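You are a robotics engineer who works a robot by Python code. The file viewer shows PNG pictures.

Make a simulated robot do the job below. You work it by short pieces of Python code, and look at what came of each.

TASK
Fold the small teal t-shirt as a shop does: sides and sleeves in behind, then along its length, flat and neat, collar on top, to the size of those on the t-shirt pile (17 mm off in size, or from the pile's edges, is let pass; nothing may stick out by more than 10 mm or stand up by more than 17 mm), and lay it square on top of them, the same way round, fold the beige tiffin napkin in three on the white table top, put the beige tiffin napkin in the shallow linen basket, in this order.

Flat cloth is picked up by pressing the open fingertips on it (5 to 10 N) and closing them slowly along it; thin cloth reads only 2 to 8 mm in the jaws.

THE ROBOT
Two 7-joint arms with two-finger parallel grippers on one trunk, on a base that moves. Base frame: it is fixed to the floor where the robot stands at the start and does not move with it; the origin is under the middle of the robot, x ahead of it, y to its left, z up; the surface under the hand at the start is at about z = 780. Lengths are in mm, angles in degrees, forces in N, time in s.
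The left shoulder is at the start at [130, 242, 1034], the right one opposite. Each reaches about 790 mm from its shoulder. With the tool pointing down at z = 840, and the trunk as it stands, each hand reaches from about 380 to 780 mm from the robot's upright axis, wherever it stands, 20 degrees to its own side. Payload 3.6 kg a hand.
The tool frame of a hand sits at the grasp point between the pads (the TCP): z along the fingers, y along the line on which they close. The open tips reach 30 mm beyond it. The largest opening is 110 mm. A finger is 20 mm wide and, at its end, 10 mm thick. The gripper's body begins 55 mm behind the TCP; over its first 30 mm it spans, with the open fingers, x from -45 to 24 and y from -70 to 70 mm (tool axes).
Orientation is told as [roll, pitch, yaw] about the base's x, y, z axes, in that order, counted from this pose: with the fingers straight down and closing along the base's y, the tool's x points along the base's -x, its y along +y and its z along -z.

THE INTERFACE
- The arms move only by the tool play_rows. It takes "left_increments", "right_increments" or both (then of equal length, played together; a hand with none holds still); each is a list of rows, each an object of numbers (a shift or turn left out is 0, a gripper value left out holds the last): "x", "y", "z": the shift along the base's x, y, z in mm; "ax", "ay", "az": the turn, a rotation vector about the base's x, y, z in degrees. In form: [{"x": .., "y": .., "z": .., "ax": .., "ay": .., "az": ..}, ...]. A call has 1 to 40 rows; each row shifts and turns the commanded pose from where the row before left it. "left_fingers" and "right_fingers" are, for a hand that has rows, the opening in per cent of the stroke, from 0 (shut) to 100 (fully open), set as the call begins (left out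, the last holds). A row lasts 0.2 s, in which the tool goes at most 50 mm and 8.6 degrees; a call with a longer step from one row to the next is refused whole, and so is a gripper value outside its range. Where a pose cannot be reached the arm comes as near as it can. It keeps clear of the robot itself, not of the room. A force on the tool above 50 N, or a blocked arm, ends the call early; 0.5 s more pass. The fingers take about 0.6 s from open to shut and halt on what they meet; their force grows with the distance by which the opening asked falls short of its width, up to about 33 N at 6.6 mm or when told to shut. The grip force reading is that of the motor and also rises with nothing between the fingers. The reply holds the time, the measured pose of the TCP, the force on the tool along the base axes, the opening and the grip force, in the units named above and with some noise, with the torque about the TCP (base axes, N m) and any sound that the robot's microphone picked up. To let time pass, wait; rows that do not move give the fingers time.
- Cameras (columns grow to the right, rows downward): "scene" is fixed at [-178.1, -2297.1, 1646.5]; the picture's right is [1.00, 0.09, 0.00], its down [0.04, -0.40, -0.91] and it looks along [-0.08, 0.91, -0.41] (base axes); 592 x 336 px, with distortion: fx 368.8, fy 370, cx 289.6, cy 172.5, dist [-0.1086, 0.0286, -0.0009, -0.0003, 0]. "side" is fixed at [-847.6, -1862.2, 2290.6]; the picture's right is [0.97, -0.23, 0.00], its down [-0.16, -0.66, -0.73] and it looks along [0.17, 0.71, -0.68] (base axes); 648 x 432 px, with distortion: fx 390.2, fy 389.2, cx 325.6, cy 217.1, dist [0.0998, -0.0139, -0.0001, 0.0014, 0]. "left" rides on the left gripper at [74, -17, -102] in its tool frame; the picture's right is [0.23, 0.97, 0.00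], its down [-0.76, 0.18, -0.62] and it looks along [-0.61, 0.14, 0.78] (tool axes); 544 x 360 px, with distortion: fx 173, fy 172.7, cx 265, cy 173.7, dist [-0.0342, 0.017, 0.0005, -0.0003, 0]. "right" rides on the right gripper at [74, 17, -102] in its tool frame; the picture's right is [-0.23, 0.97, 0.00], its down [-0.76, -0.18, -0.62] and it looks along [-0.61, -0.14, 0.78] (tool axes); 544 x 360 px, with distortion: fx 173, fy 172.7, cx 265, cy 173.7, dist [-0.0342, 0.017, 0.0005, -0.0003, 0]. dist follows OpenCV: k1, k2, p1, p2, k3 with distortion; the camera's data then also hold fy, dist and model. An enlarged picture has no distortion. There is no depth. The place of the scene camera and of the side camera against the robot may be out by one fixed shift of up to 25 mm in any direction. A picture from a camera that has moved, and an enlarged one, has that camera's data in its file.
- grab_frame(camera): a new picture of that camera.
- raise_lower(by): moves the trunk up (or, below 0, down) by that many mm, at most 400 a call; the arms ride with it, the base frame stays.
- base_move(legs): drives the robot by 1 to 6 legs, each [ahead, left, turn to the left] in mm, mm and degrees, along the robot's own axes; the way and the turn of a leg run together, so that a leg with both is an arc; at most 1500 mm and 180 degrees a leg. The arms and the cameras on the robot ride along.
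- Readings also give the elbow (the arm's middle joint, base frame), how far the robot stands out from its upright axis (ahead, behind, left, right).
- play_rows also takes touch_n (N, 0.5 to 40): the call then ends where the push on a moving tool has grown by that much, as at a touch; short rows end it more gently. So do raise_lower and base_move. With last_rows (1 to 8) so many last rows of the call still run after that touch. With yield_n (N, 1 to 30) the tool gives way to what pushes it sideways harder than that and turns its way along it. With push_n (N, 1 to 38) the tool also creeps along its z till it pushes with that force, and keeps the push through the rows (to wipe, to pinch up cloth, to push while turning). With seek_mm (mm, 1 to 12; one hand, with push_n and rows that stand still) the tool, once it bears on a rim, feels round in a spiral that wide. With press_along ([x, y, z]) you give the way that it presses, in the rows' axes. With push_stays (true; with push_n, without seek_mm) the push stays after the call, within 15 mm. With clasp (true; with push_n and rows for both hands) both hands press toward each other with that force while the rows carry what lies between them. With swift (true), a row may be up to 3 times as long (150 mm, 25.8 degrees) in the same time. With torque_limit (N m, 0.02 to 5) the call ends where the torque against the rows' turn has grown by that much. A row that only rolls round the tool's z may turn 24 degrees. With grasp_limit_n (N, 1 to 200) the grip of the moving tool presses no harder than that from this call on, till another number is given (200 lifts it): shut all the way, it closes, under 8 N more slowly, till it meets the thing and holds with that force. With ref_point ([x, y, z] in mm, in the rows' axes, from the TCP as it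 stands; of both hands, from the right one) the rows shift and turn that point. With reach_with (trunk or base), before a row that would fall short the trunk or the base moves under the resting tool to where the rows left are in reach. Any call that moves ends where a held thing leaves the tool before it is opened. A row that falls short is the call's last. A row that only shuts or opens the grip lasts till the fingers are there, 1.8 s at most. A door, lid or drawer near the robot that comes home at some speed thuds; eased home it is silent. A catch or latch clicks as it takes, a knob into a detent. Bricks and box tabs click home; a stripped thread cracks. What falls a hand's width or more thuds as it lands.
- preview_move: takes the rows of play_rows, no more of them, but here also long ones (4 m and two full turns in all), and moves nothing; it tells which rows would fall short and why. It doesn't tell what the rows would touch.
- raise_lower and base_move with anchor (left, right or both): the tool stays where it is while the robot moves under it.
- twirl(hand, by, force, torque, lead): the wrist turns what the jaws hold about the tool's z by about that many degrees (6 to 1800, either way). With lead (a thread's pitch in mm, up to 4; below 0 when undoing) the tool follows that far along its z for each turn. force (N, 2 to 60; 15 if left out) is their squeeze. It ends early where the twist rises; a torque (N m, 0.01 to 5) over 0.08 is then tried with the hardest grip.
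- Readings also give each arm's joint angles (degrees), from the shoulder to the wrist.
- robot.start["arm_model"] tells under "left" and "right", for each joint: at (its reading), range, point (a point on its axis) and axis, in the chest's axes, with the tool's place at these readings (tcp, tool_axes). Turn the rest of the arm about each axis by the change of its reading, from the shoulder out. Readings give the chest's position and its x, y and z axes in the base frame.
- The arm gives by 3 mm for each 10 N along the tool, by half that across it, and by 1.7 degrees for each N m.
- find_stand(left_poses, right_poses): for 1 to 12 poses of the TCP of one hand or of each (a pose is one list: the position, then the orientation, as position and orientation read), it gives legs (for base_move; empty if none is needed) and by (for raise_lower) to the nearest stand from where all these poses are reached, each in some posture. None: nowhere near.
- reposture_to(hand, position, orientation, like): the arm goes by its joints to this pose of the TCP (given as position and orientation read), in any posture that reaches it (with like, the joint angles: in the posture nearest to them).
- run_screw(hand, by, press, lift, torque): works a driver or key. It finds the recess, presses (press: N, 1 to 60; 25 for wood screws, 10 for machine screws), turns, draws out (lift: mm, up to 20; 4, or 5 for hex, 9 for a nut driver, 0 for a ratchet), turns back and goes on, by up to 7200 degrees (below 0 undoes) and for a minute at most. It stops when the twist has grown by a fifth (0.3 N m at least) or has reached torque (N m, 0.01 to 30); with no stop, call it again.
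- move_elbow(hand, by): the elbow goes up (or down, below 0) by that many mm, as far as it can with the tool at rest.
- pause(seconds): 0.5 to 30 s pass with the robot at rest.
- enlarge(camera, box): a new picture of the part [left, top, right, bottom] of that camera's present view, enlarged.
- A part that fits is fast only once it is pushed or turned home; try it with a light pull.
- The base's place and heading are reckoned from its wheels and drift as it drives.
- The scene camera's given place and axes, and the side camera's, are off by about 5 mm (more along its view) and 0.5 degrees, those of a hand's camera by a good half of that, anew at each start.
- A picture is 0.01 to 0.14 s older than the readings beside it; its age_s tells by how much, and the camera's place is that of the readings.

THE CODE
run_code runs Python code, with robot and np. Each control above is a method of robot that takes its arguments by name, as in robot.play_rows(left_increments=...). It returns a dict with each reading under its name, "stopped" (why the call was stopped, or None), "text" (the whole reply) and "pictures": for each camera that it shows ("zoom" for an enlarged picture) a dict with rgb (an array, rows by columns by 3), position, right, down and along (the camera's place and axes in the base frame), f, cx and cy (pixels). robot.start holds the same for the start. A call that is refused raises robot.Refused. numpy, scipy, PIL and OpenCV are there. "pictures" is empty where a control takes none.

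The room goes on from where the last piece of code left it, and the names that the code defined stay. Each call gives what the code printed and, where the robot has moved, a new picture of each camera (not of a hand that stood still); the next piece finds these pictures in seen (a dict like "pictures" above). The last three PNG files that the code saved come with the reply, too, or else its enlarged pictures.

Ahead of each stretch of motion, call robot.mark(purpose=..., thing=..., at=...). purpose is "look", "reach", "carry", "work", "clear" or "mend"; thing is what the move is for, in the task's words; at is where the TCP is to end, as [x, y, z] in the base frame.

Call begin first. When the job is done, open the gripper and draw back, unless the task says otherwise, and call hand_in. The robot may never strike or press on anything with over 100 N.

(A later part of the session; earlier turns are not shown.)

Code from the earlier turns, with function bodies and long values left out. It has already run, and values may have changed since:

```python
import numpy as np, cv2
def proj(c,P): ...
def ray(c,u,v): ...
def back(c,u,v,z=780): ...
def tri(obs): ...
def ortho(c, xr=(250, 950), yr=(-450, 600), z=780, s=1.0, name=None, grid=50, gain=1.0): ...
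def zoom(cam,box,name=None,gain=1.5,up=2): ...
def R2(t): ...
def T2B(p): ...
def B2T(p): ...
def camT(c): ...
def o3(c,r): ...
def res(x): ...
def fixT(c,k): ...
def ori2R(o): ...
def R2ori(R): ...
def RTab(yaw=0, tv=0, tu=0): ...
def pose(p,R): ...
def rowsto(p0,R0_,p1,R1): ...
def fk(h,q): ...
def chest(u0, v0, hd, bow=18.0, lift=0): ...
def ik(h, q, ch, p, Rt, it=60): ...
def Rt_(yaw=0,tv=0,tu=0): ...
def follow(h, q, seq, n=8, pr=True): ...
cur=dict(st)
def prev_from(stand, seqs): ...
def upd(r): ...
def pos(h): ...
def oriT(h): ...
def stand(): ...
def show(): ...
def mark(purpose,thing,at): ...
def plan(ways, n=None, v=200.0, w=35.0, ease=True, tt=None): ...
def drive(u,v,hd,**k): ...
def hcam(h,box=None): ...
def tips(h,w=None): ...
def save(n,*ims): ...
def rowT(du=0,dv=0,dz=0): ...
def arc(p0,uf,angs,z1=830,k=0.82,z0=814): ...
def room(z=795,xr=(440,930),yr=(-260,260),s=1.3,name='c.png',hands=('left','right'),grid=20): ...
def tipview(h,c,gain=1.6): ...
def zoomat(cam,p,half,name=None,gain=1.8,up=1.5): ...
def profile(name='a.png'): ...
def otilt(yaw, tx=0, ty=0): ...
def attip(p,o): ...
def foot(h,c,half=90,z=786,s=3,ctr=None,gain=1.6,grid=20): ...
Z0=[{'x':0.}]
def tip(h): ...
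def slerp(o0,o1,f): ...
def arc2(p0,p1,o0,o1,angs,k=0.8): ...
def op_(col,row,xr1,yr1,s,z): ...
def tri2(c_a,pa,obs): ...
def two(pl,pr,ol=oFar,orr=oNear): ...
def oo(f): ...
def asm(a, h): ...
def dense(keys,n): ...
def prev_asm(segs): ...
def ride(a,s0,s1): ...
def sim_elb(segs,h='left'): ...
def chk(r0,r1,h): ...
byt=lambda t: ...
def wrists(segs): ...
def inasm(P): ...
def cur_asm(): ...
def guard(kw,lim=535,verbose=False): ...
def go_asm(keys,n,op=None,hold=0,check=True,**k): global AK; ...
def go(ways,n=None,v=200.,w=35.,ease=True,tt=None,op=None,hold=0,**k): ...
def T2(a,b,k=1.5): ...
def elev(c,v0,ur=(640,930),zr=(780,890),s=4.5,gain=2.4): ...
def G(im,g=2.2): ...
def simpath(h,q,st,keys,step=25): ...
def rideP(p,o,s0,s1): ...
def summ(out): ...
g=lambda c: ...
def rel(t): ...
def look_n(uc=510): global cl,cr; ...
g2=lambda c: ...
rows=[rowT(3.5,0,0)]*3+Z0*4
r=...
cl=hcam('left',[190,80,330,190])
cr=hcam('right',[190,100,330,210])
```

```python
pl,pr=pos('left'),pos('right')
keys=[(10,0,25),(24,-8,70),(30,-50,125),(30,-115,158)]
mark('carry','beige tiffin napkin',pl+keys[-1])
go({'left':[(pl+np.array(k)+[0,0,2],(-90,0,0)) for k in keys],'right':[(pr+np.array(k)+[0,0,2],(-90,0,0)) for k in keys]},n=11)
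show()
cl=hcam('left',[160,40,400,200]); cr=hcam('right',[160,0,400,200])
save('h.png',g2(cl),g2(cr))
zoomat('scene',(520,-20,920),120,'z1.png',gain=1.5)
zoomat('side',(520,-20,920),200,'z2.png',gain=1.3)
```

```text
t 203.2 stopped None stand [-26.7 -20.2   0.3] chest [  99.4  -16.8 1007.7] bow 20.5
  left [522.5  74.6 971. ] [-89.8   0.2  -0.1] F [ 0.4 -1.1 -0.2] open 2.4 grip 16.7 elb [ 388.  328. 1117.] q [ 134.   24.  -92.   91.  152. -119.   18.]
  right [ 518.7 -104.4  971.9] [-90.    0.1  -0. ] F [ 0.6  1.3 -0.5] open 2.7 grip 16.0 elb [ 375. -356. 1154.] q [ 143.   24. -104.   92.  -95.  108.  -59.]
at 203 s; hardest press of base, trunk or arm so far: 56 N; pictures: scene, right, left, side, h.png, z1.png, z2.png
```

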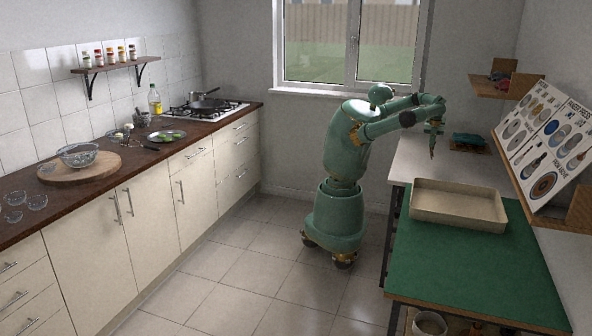

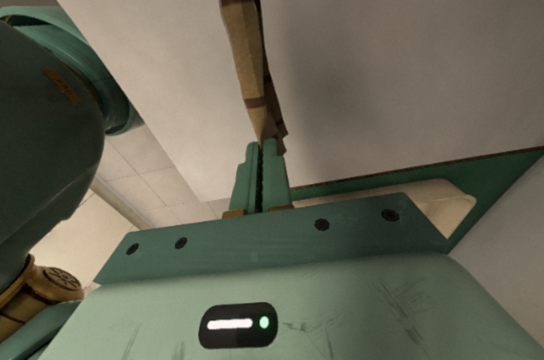

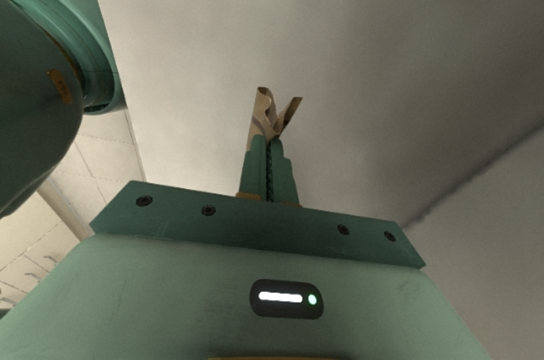

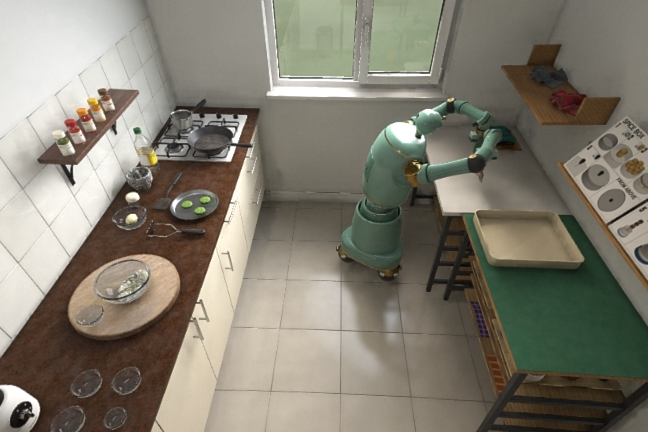

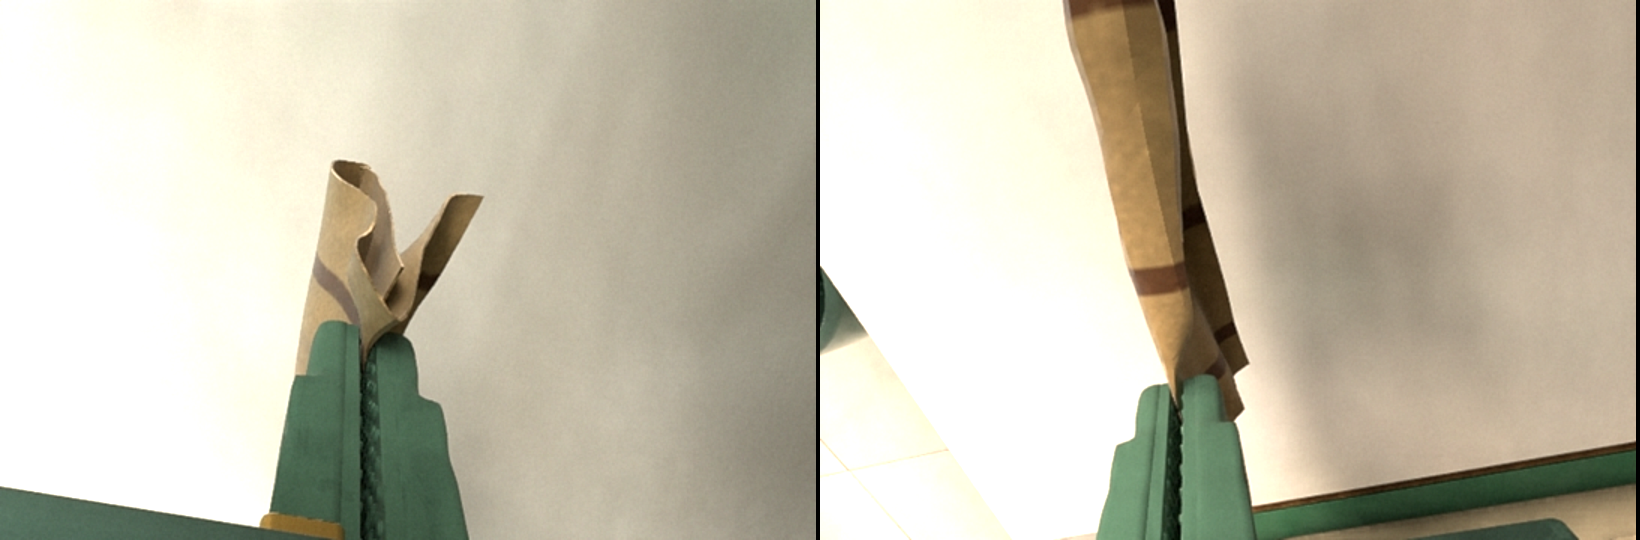

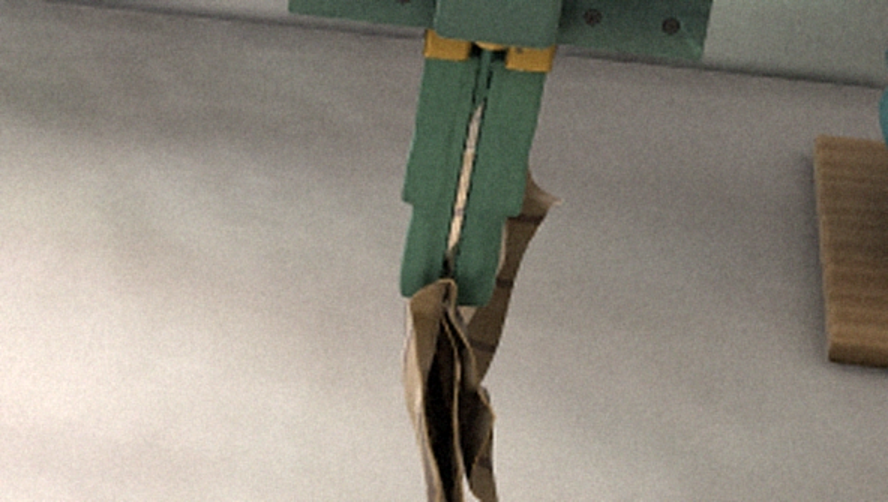

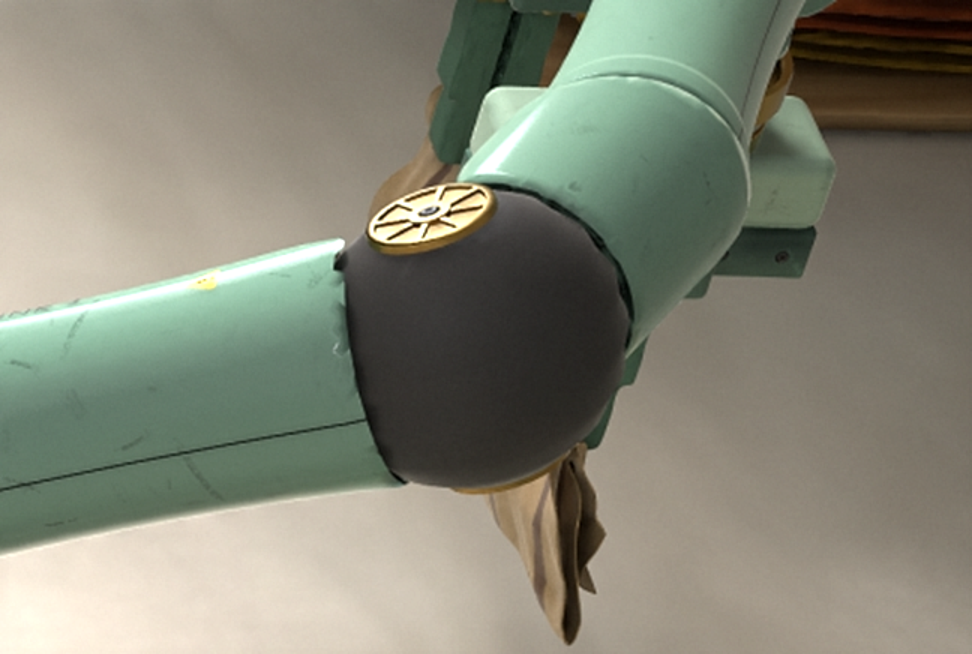

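```python
zc=zoomat('scene',(520,-135,900),130,None)
save('e.png',elev(zc,-137,ur=(450,600),zr=(820,970),s=4,gain=1.4))
st=(50,-540,0.3)
d=np.array([st[0],st[1],0])-np.r_[stand()[:2],0]
pl,pr=pos('left')+d,pos('right')+d
print(pl,pr)
def seq(p): return [(p,(-90,0,0)),((700,p[1],900),(-90,0,0)),((665,p[1],870),(-90,-10,0)),((615,p[1],828),(-90,-30,0)),((580,p[1],835),(-90,-30,0))]
for h,p in (('left',pl),('right',pr)):
    q,out=simpath(h,cur[h+'_joint angles'],st,seq(p)); print(h,summ(out),q.round())
```

```text
[ 599.1 -445.2  971. ] [ 595.3 -624.1  971.9]
left ep 0.0 er 0.0 elb v -242..-158 z 1017..1101 u 472..497 marg 16 [ 117.   32.  -97.  126.   95. -104.   39.]
right ep 0.0 er 0.0 elb v -894..-823 z 1093..1144 u 461..490 marg 19 [ 133.   26. -114.  125. -137.   86.  -11.]
at 203 s; hardest press of base, trunk or arm so far: 56 N; pictures: e.png
```

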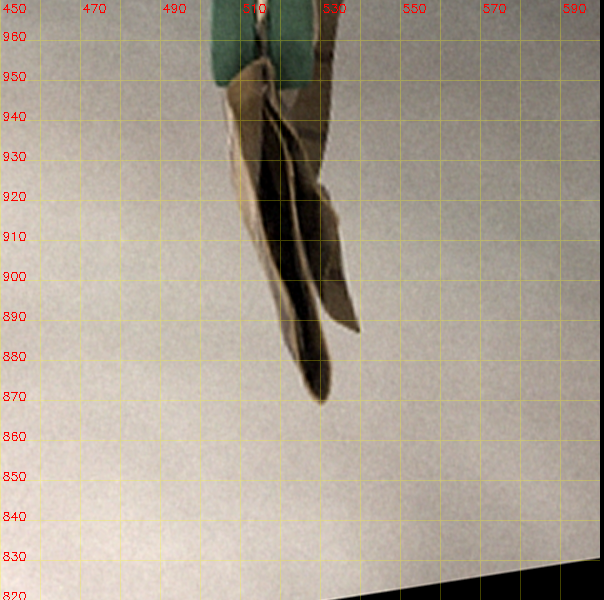

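```python
mark('carry','beige tiffin napkin',(599,-445,971))
drive(50,-540,0.3)
show()
cl=hcam('left'); cr=hcam('right')
zc=zoomat('scene',(640,-540,850),300,'z1.png',gain=1.2)
o1=ortho(cl,xr=(420,900),yr=(-760,-320),z=845,s=1.4,grid=50,gain=1.2)
o2=ortho(cr,xr=(420,900),yr=(-760,-320),z=845,s=1.4,grid=50,gain=1.2)
save('o.png',o1,o2)
```

```text
t 206.1 stopped None stand [  47.9 -539.5   -0.2] chest [ 177.7 -540.5 1007.7] bow 20.5
  left [ 601.5 -451.2  971. ] [-90.    0.2  -0. ] F [ 0.2 -1.2 -0.3] open 2.4 grip 17.5 elb [ 467. -198. 1117.] q [ 134.   24.  -92.   91.  152. -119.   18.]
  right [ 596.8 -629.9  972.1] [-90.2   0.1   0. ] F [ 0.3  0.6 -0.2] open 2.7 grip 16.8 elb [ 451. -880. 1154.] q [ 143.   23. -104.   92.  -95.  108.  -59.]
at 206 s; hardest press of base, trunk or arm so far: 56 N; pictures: scene, right, left, side, z1.png, o.png
```

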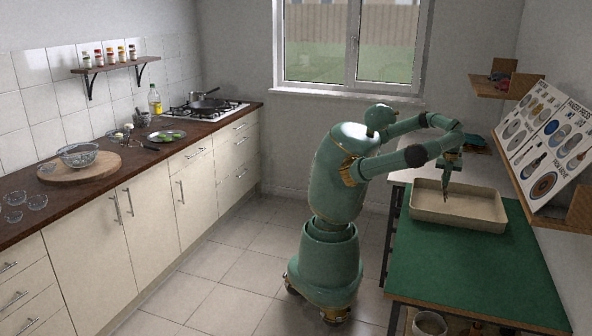

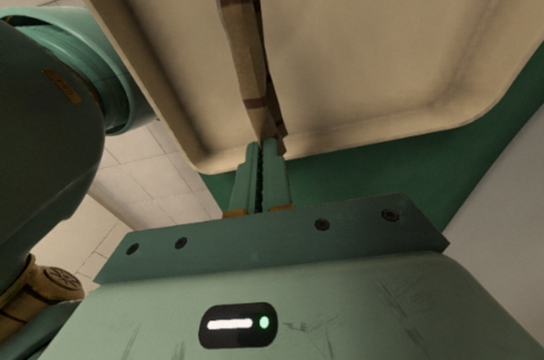

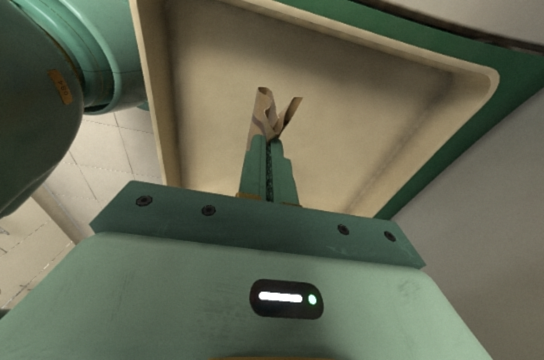

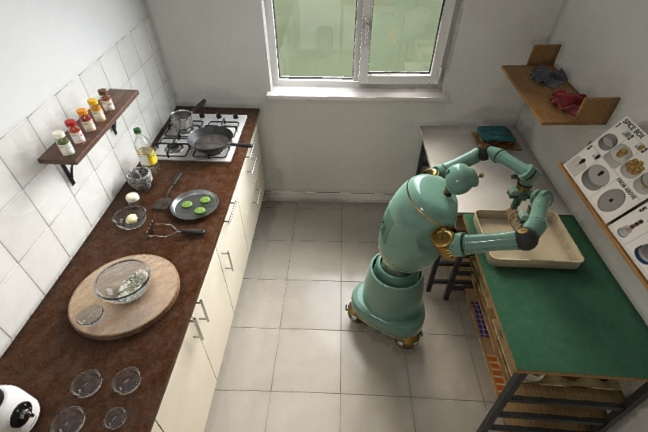

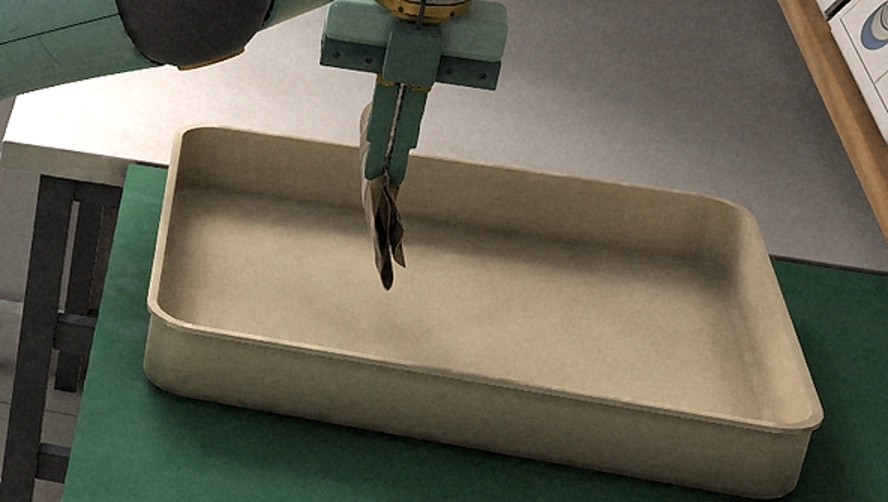

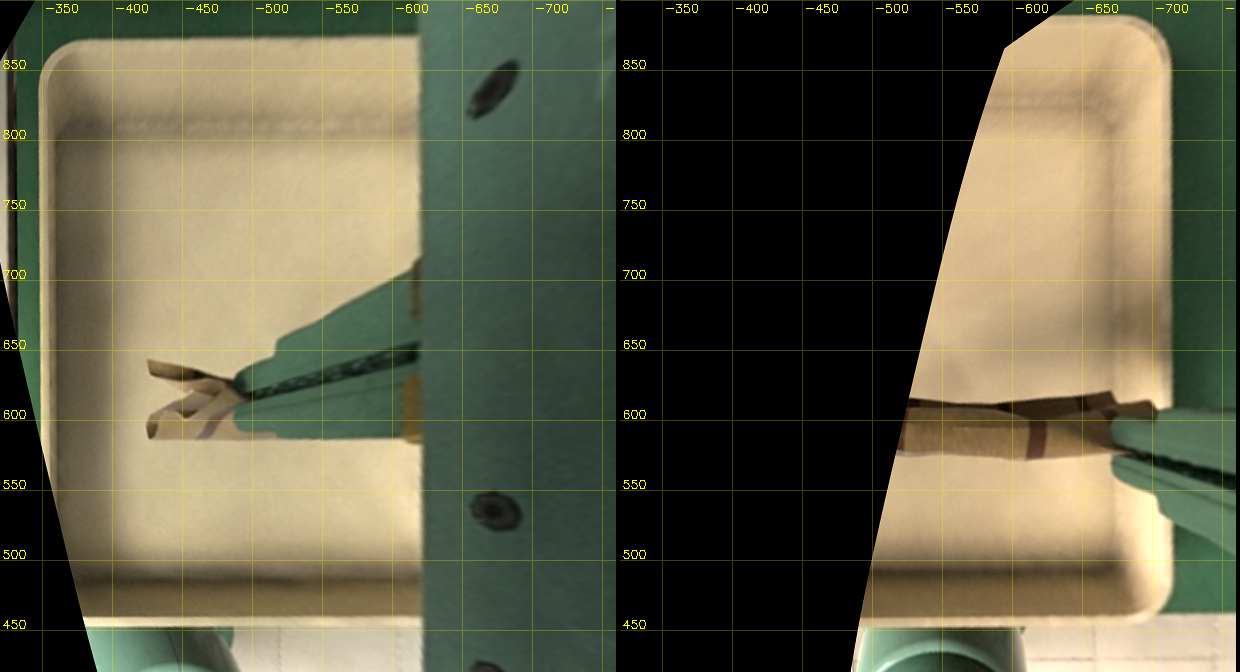

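```python
tl,tr=tip('left'),tip('right')
du=(tl[0]-tr[0])/2
def lay(v,du_):
    K=[((660,v,915),0),((702,v,872),-4),((688,v,846),-14),((662,v,820),-26),((638,v,803),-35)]
    return [(attip(np.array(p,float)+[du_,0,0],(-90,t,0)),(-90,t,0)) for p,t in K]
WL,WR=lay(tl[1]+9,du),lay(tr[1]+9,-du)
mark('carry','beige tiffin napkin',WL[-1][0])
go({'left':WL,'right':WR},n=17,touch_n=None) if False else go({'left':WL,'right':WR},n=17)
show(); print(tip('left'),tip('right'))
cl=hcam('left',[160,40,400,200]); cr=hcam('right',[160,0,400,200])
save('h.png',g2(cl),g2(cr))
zoomat('scene',(660,-540,800),130,'z1.png',gain=1.2)
zoomat('side',(660,-540,800),200,'z2.png',gain=1.1)
```

```text
t 210.1 stopped None stand [  47.8 -539.    -0.2] chest [ 177.6 -539.9 1007.6] bow 20.5
  left [ 622.5 -441.3  827.6] [-90.1 -34.7  -0.2] F [ 0.3 -1.1 -0.2] open 2.4 grip 16.7 elb [ 474. -155. 1010.] q [ 113.   32.  -96.  120.   86. -102.   33.]
  right [ 618.  -619.8  827. ] [-89.9 -34.9   0.3] F [ 0.1  0.7 -0.9] open 2.7 grip 16.5 elb [ 476. -887. 1091.] q [ 131.   25. -115.  120. -143.   84.  -11.]
[ 639.5 -441.4  802.9] [ 635.1 -619.7  802.4]
at 210 s; hardest press of base, trunk or arm so far: 56 N; pictures: scene, right, left, side, h.png, z1.png, z2.png
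```

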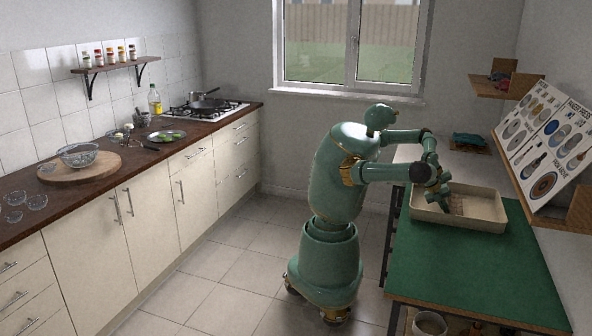

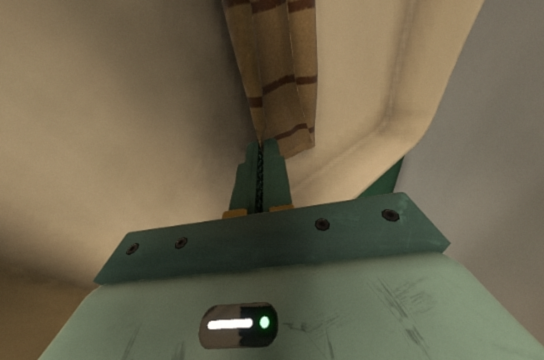

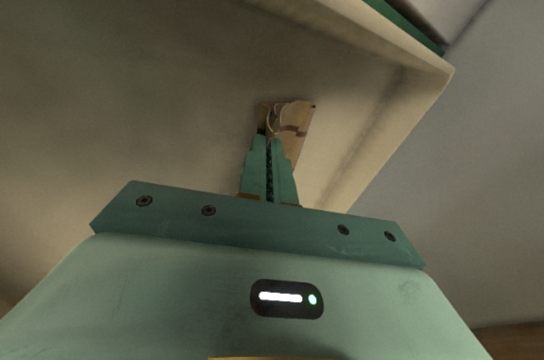

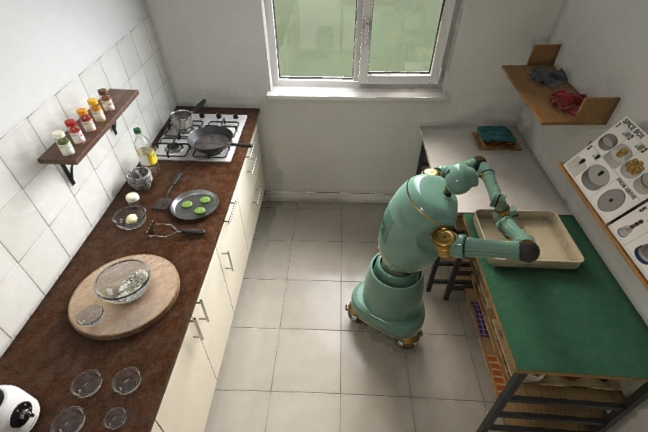

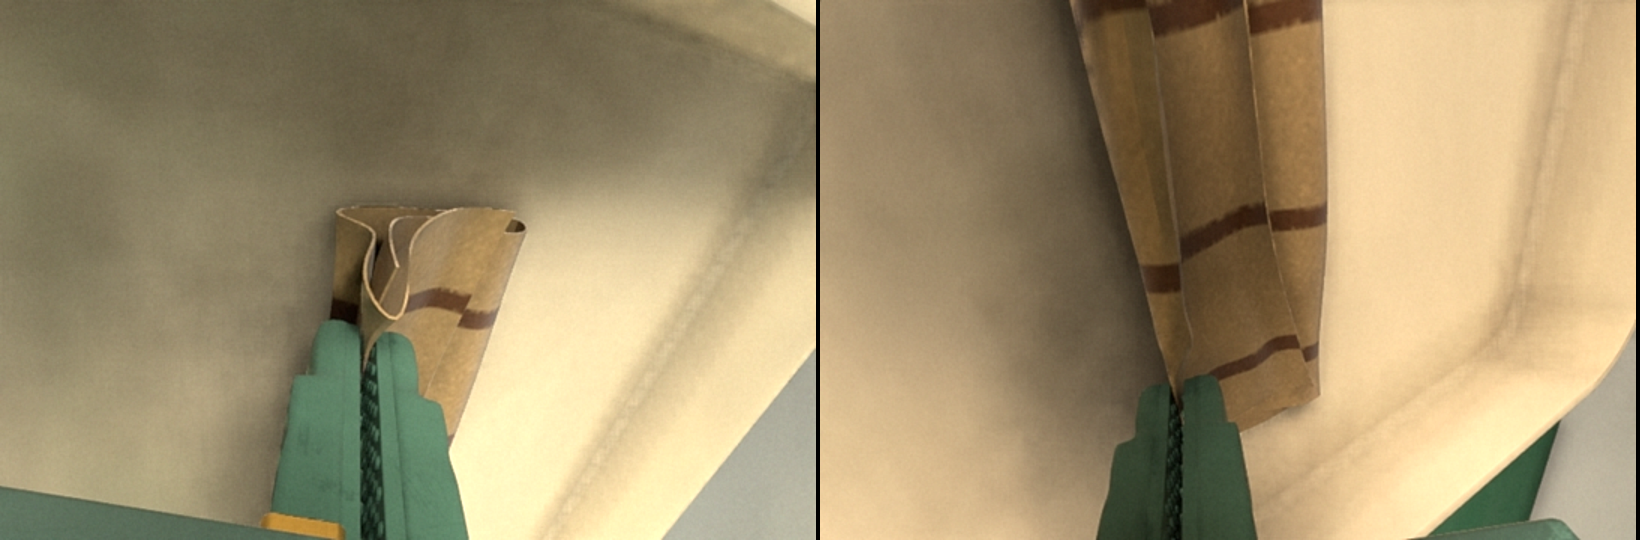

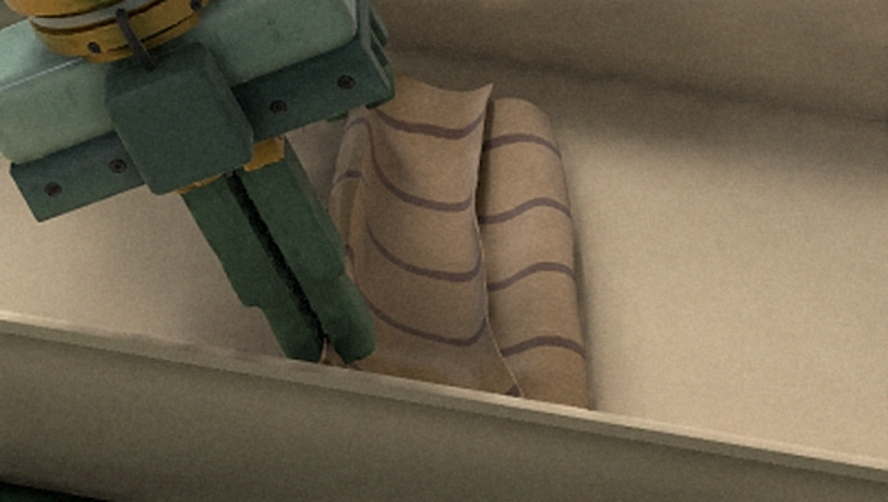

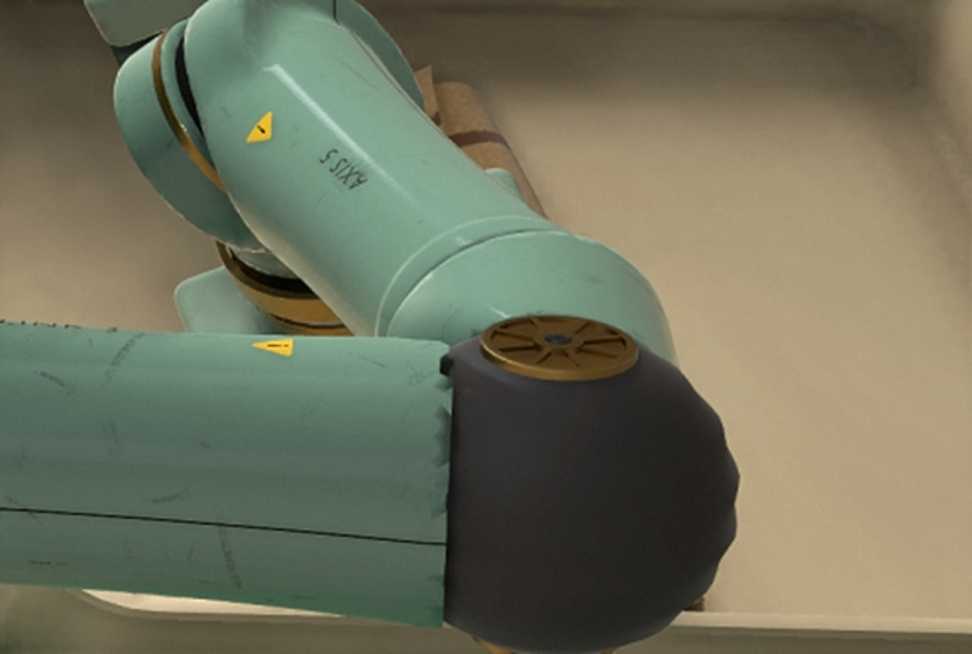

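```python
tl,tr=tip('left'),tip('right')
def rel(t): return [(attip(t+np.array(d),(-90,a,0)),(-90,a,0)) for d,a in [((-9,0,0),-35),((-22,0,2),-28),((-32,0,5),-17),((-34,0,16),-7),((-30,0,30),0)]]
A_,B_=rel(tl),rel(tr)
mark('clear','beige tiffin napkin',A_[-1][0])
go({'left':A_,'right':B_},n=9,op={'left':30,'right':30})
show(); print(tip('left'),tip('right'))
def look_b():
    global cl,cr
    cl=hcam('left'); cr=hcam('right')
    zoomat('scene',(655,-540,800),130,'z1.png',gain=1.2)
    o1=ortho(cl,xr=(560,760),yr=(-690,-370),z=795,s=2.4,grid=20,gain=1.3)
    o2=ortho(cr,xr=(560,760),yr=(-690,-370),z=795,s=2.4,grid=20,gain=1.3)
    save('o.png',o1,o2)
    a=hcam('left',[190,50,400,190]); b=hcam('right',[190,40,430,200])
    save('h.png',g2(a),g2(b))
look_b()
```

```text
t 212.5 stopped None stand [  47.8 -539.    -0.2] chest [ 177.6 -539.9 1007.6] bow 20.5
  left [ 609.2 -441.4  862.8] [-90.2  -0.4   0.1] F [ 0.4 -0.1 -0.2] open 30.6 grip 0.1 elb [ 481. -181. 1049.] q [ 120.   27.  -93.   98.  134. -109.   15.]
  right [ 604.8 -619.6  863.6] [-89.8  -0.1  -0.1] F [0.3 0.1 0. ] open 29.7 grip 0.0 elb [ 478. -876. 1097.] q [ 131.   23. -107.   97. -101.   95.  -49.]
[ 609.4 -441.3  832.8] [ 604.9 -619.6  833.6]
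at 212 s; hardest press of base, trunk or arm so far: 56 N; pictures: scene, right, left, side, z1.png, o.png, h.png
```

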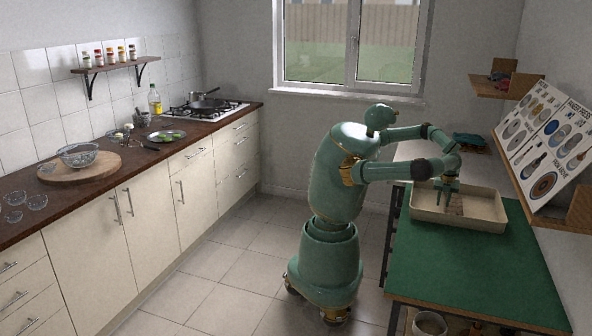

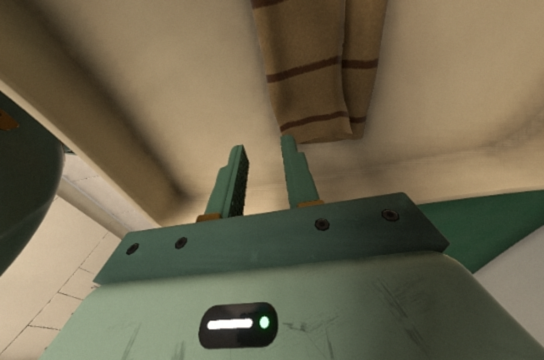

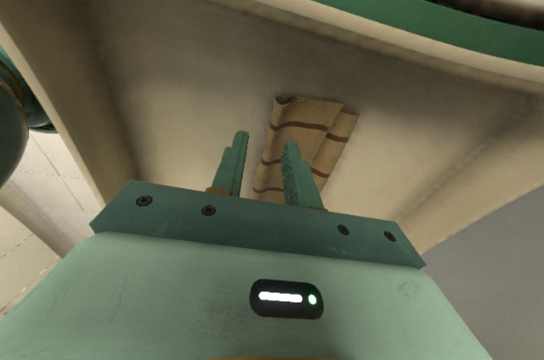

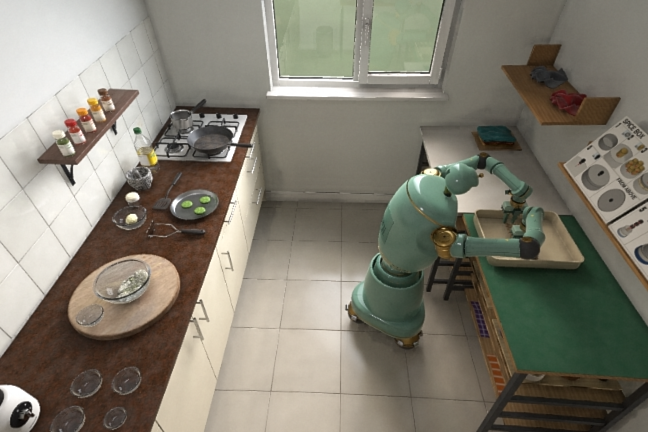

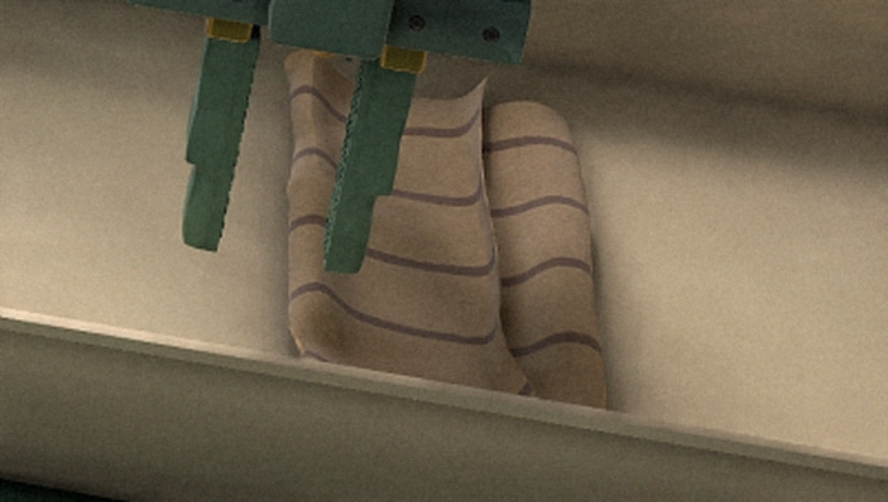

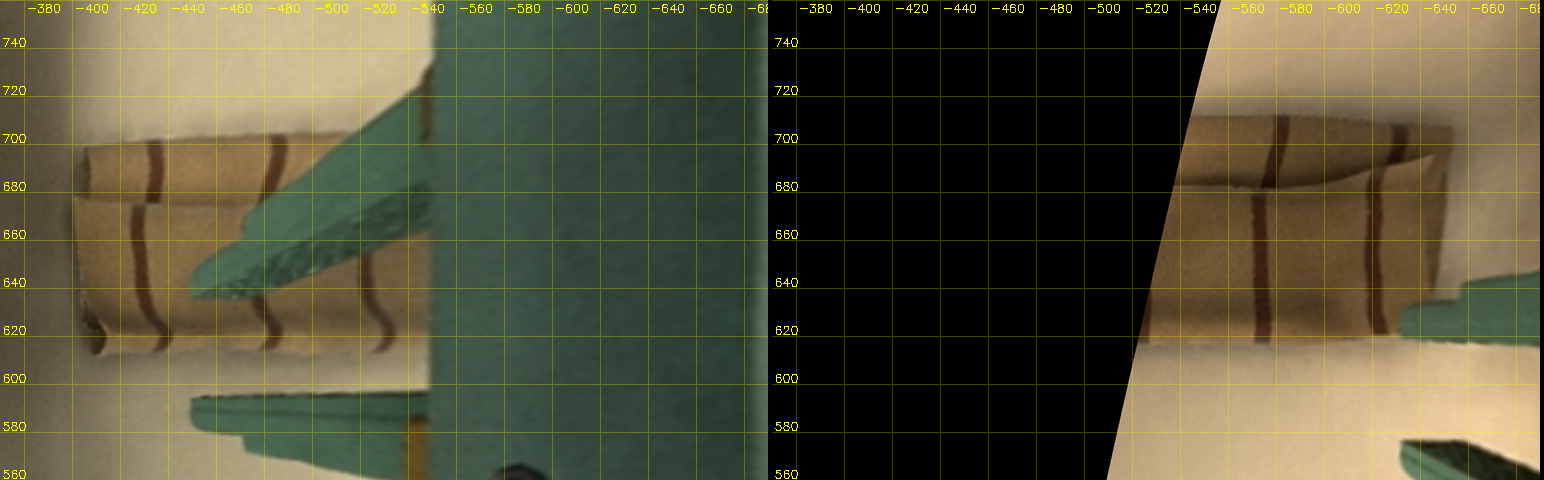

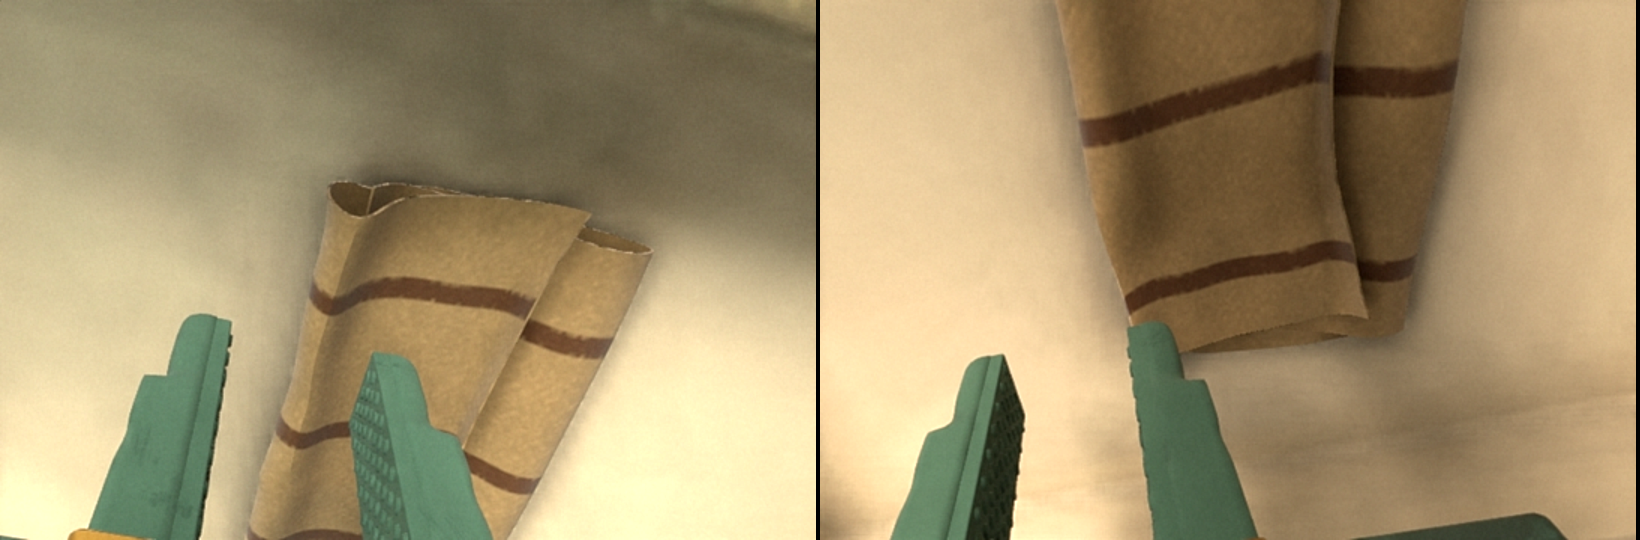

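```python
cs=zoomat('scene',(655,-540,800),130,None)
a=hcam('left',[190,50,400,190])
H,W=a['rgb'].shape[:2]
# top flap's left corner, and far fold's left end
print(tri([(cs,487/1.5,78/1.5),(a,590*W/816,212*H/540)]))
print(tri([(cs,285/1.5,58/1.5),(a,335*W/816,200*H/540)]))
b=hcam('right',[190,40,430,200]); H2,W2=b['rgb'].shape[:2]
# hem at second and first stripe from the right
print(tri([(cs,493/1.5,332/1.5),(b,(1330-820)*W2/816,66*H2/540)]))
print(tri([(cs,527/1.5,385/1.5),(b,(1352-820)*W2/816,251*H2/540)]))
print(tri([(cs,600/1.5,347/1.5),(b,(1456-820)*W2/816,76*H2/540)]))
print(tri([(cs,478/1.5,118/1.5),(a,535*W/816,305*H/540)]))
```

```text
(array([ 672.8, -399.5,  801.3]), [np.float64(1.9384140616207977), np.float64(1.9384140616208734)])
(array([ 609.7, -410.3,  801.7]), [np.float64(3.881178397959064), np.float64(3.881178397958868)])
(array([ 674.4, -573.2,  795.3]), [np.float64(6.462317762729731), np.float64(6.46231776273001)])
(array([ 680.7, -618.7,  802.5]), [np.float64(5.886799508674665), np.float64(5.886799508675017)])
(array([ 703.1, -581.3,  801.1]), [np.float64(5.581762859340008), np.float64(5.581762859340052)])
(array([ 670.7, -425.2,  798.3]), [np.float64(3.028842649027224), np.float64(3.0288426490274327)])
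at 212 s; hardest press of base, trunk or arm so far: 56 N; pictures: 650_zoom.png, 651_zoom.png, 652_zoom.png
```

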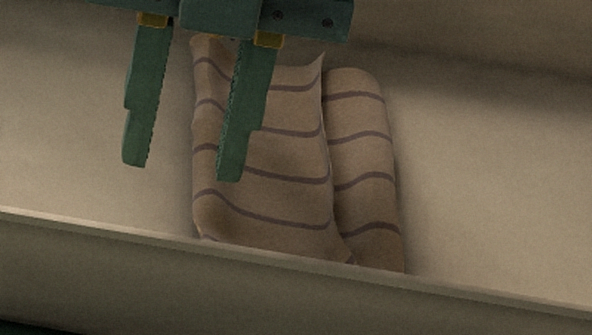

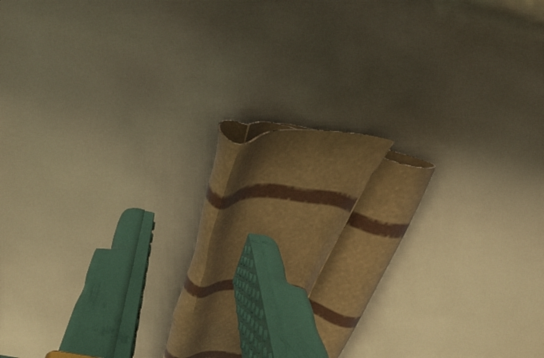

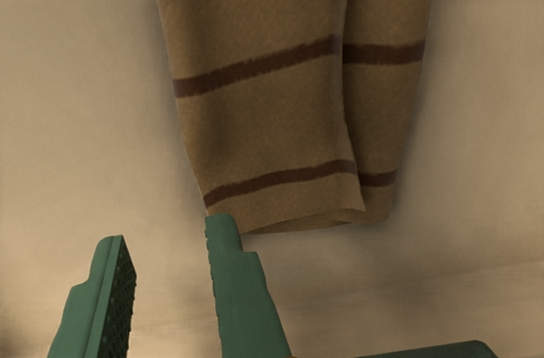

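```python
zs=zoom('side',[530,130,646,230],'z1.png',gain=1.2,up=1.5)
zc=zoom('scene',[470,100,590,240],'z2.png',gain=1.2,up=1.5)
print(zs['rgb'].shape,zc['rgb'].shape, zs['position'],zc['position'])
```

```text
(436, 648, 3) (335, 592, 3) [ -847.7 -1862.2  2290.6] [ -178.1 -2297.1  1646.5]
at 212 s; hardest press of base, trunk or arm so far: 56 N; pictures: z1.png, z2.png
```

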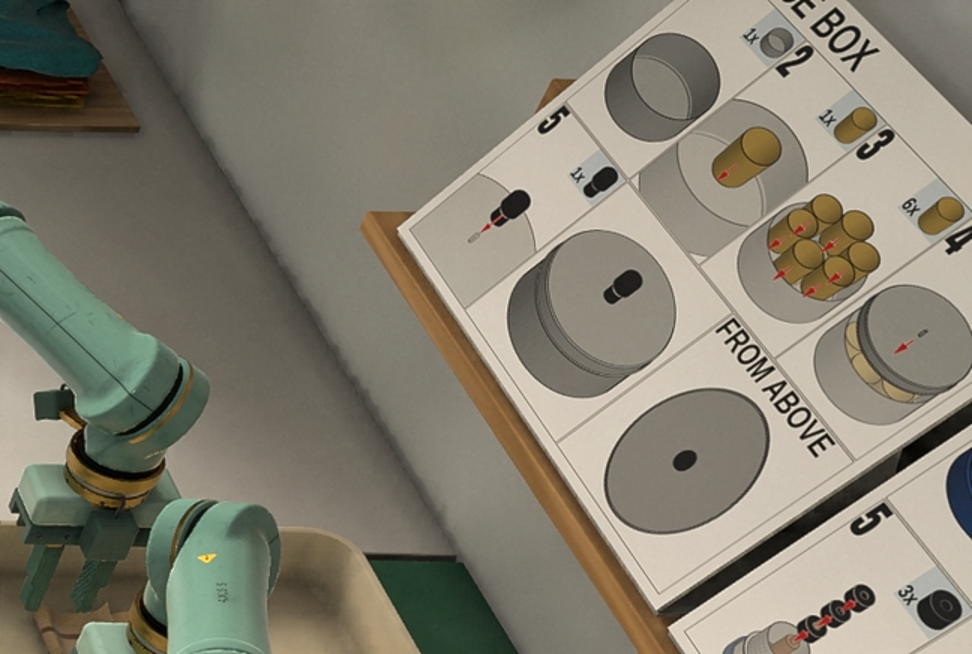

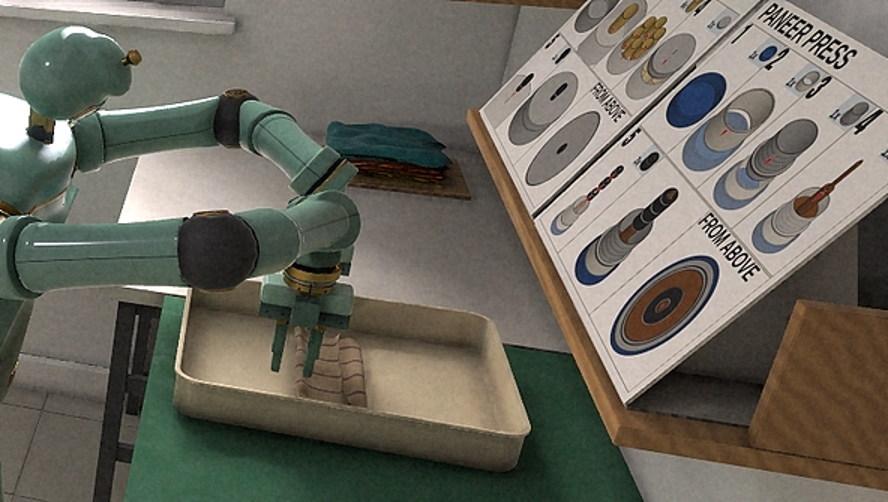

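```python
S1=zoomat('side',(800,-400,1100),300,None); S2=zoomat('scene',(800,-400,1100),300,None)
def toT(c,ref):
    # same camera place as the calibrated one; rotate base axes into the table frame with the same correction
    return c
import copy
try:
    a1=fixT(zs,'side'); a2=fixT(zc,'scene')
    print(tri([(a1,366/1.5,212/1.5),(a2,468/1.5,110/1.5)]))
except Exception as e: print('err',e)
```

```text
(array([ 782.4, -319.5, 1140. ]), [np.float64(0.24676401954271224), np.float64(0.2467640195429777)])
at 212 s; hardest press of base, trunk or arm so far: 56 N; pictures: 655_zoom.png, 656_zoom.png
```

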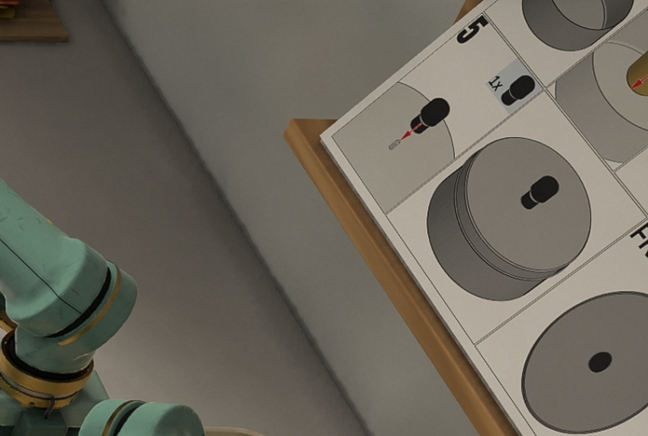

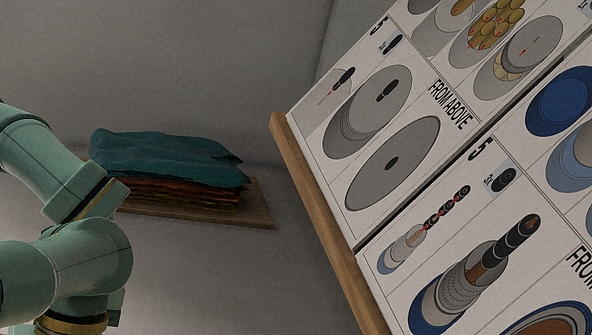

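```python
mark('work','beige tiffin napkin',(714,-436,824))
oR=(-90,0,8); oL=(-90,0,0)
def P(u,v,z,o): return (attip(np.array([u,v,z],float),o),o)
WL=[P(660,-438,824,oL),P(685,-436,809,oL),P(687,-436,796,oL),P(700,-436,795,oL),P(713,-436,795,oL)]
WR=[P(660,-607,825,(-90,0,5)),P(689,-598,810,oR),P(691,-598,797,oR),P(705,-598,796,oR),P(719,-598,796,oR)]
go({'left':WL,'right':WR},n=13,op={'left':46,'right':46})
show(); print(tip('left'),tip('right'))
look_b()
a=hcam('left',[130,60,330,190]); b=hcam('right',[130,60,330,210])
save('h.png',g2(a),g2(b))
```

```text
t 215.5 stopped None stand [  47.8 -539.    -0.2] chest [ 177.7 -539.8 1007.6] bow 20.5
  left [ 713.3 -435.7  824.6] [-89.7   0.1  -0. ] F [ 0.5 -0.2 -0.1] open 45.6 grip 0.0 elb [ 502. -237. 1010.] q [ 112.   16.  -90.   66.  127. -111.   -5.]
  right [ 719.  -602.4  824.6] [-89.9   0.    8. ] F [-0.1  0.1  0. ] open 45.6 grip 0.0 elb [ 504. -821. 1044.] q [ 120.   12. -106.   62.  -97.   91.  -71.]
[ 713.3 -435.7  794.6] [ 719.  -598.2  794.9]
at 215 s; hardest press of base, trunk or arm so far: 56 N; pictures: scene, right, left, side, z1.png, o.png, h.png
```

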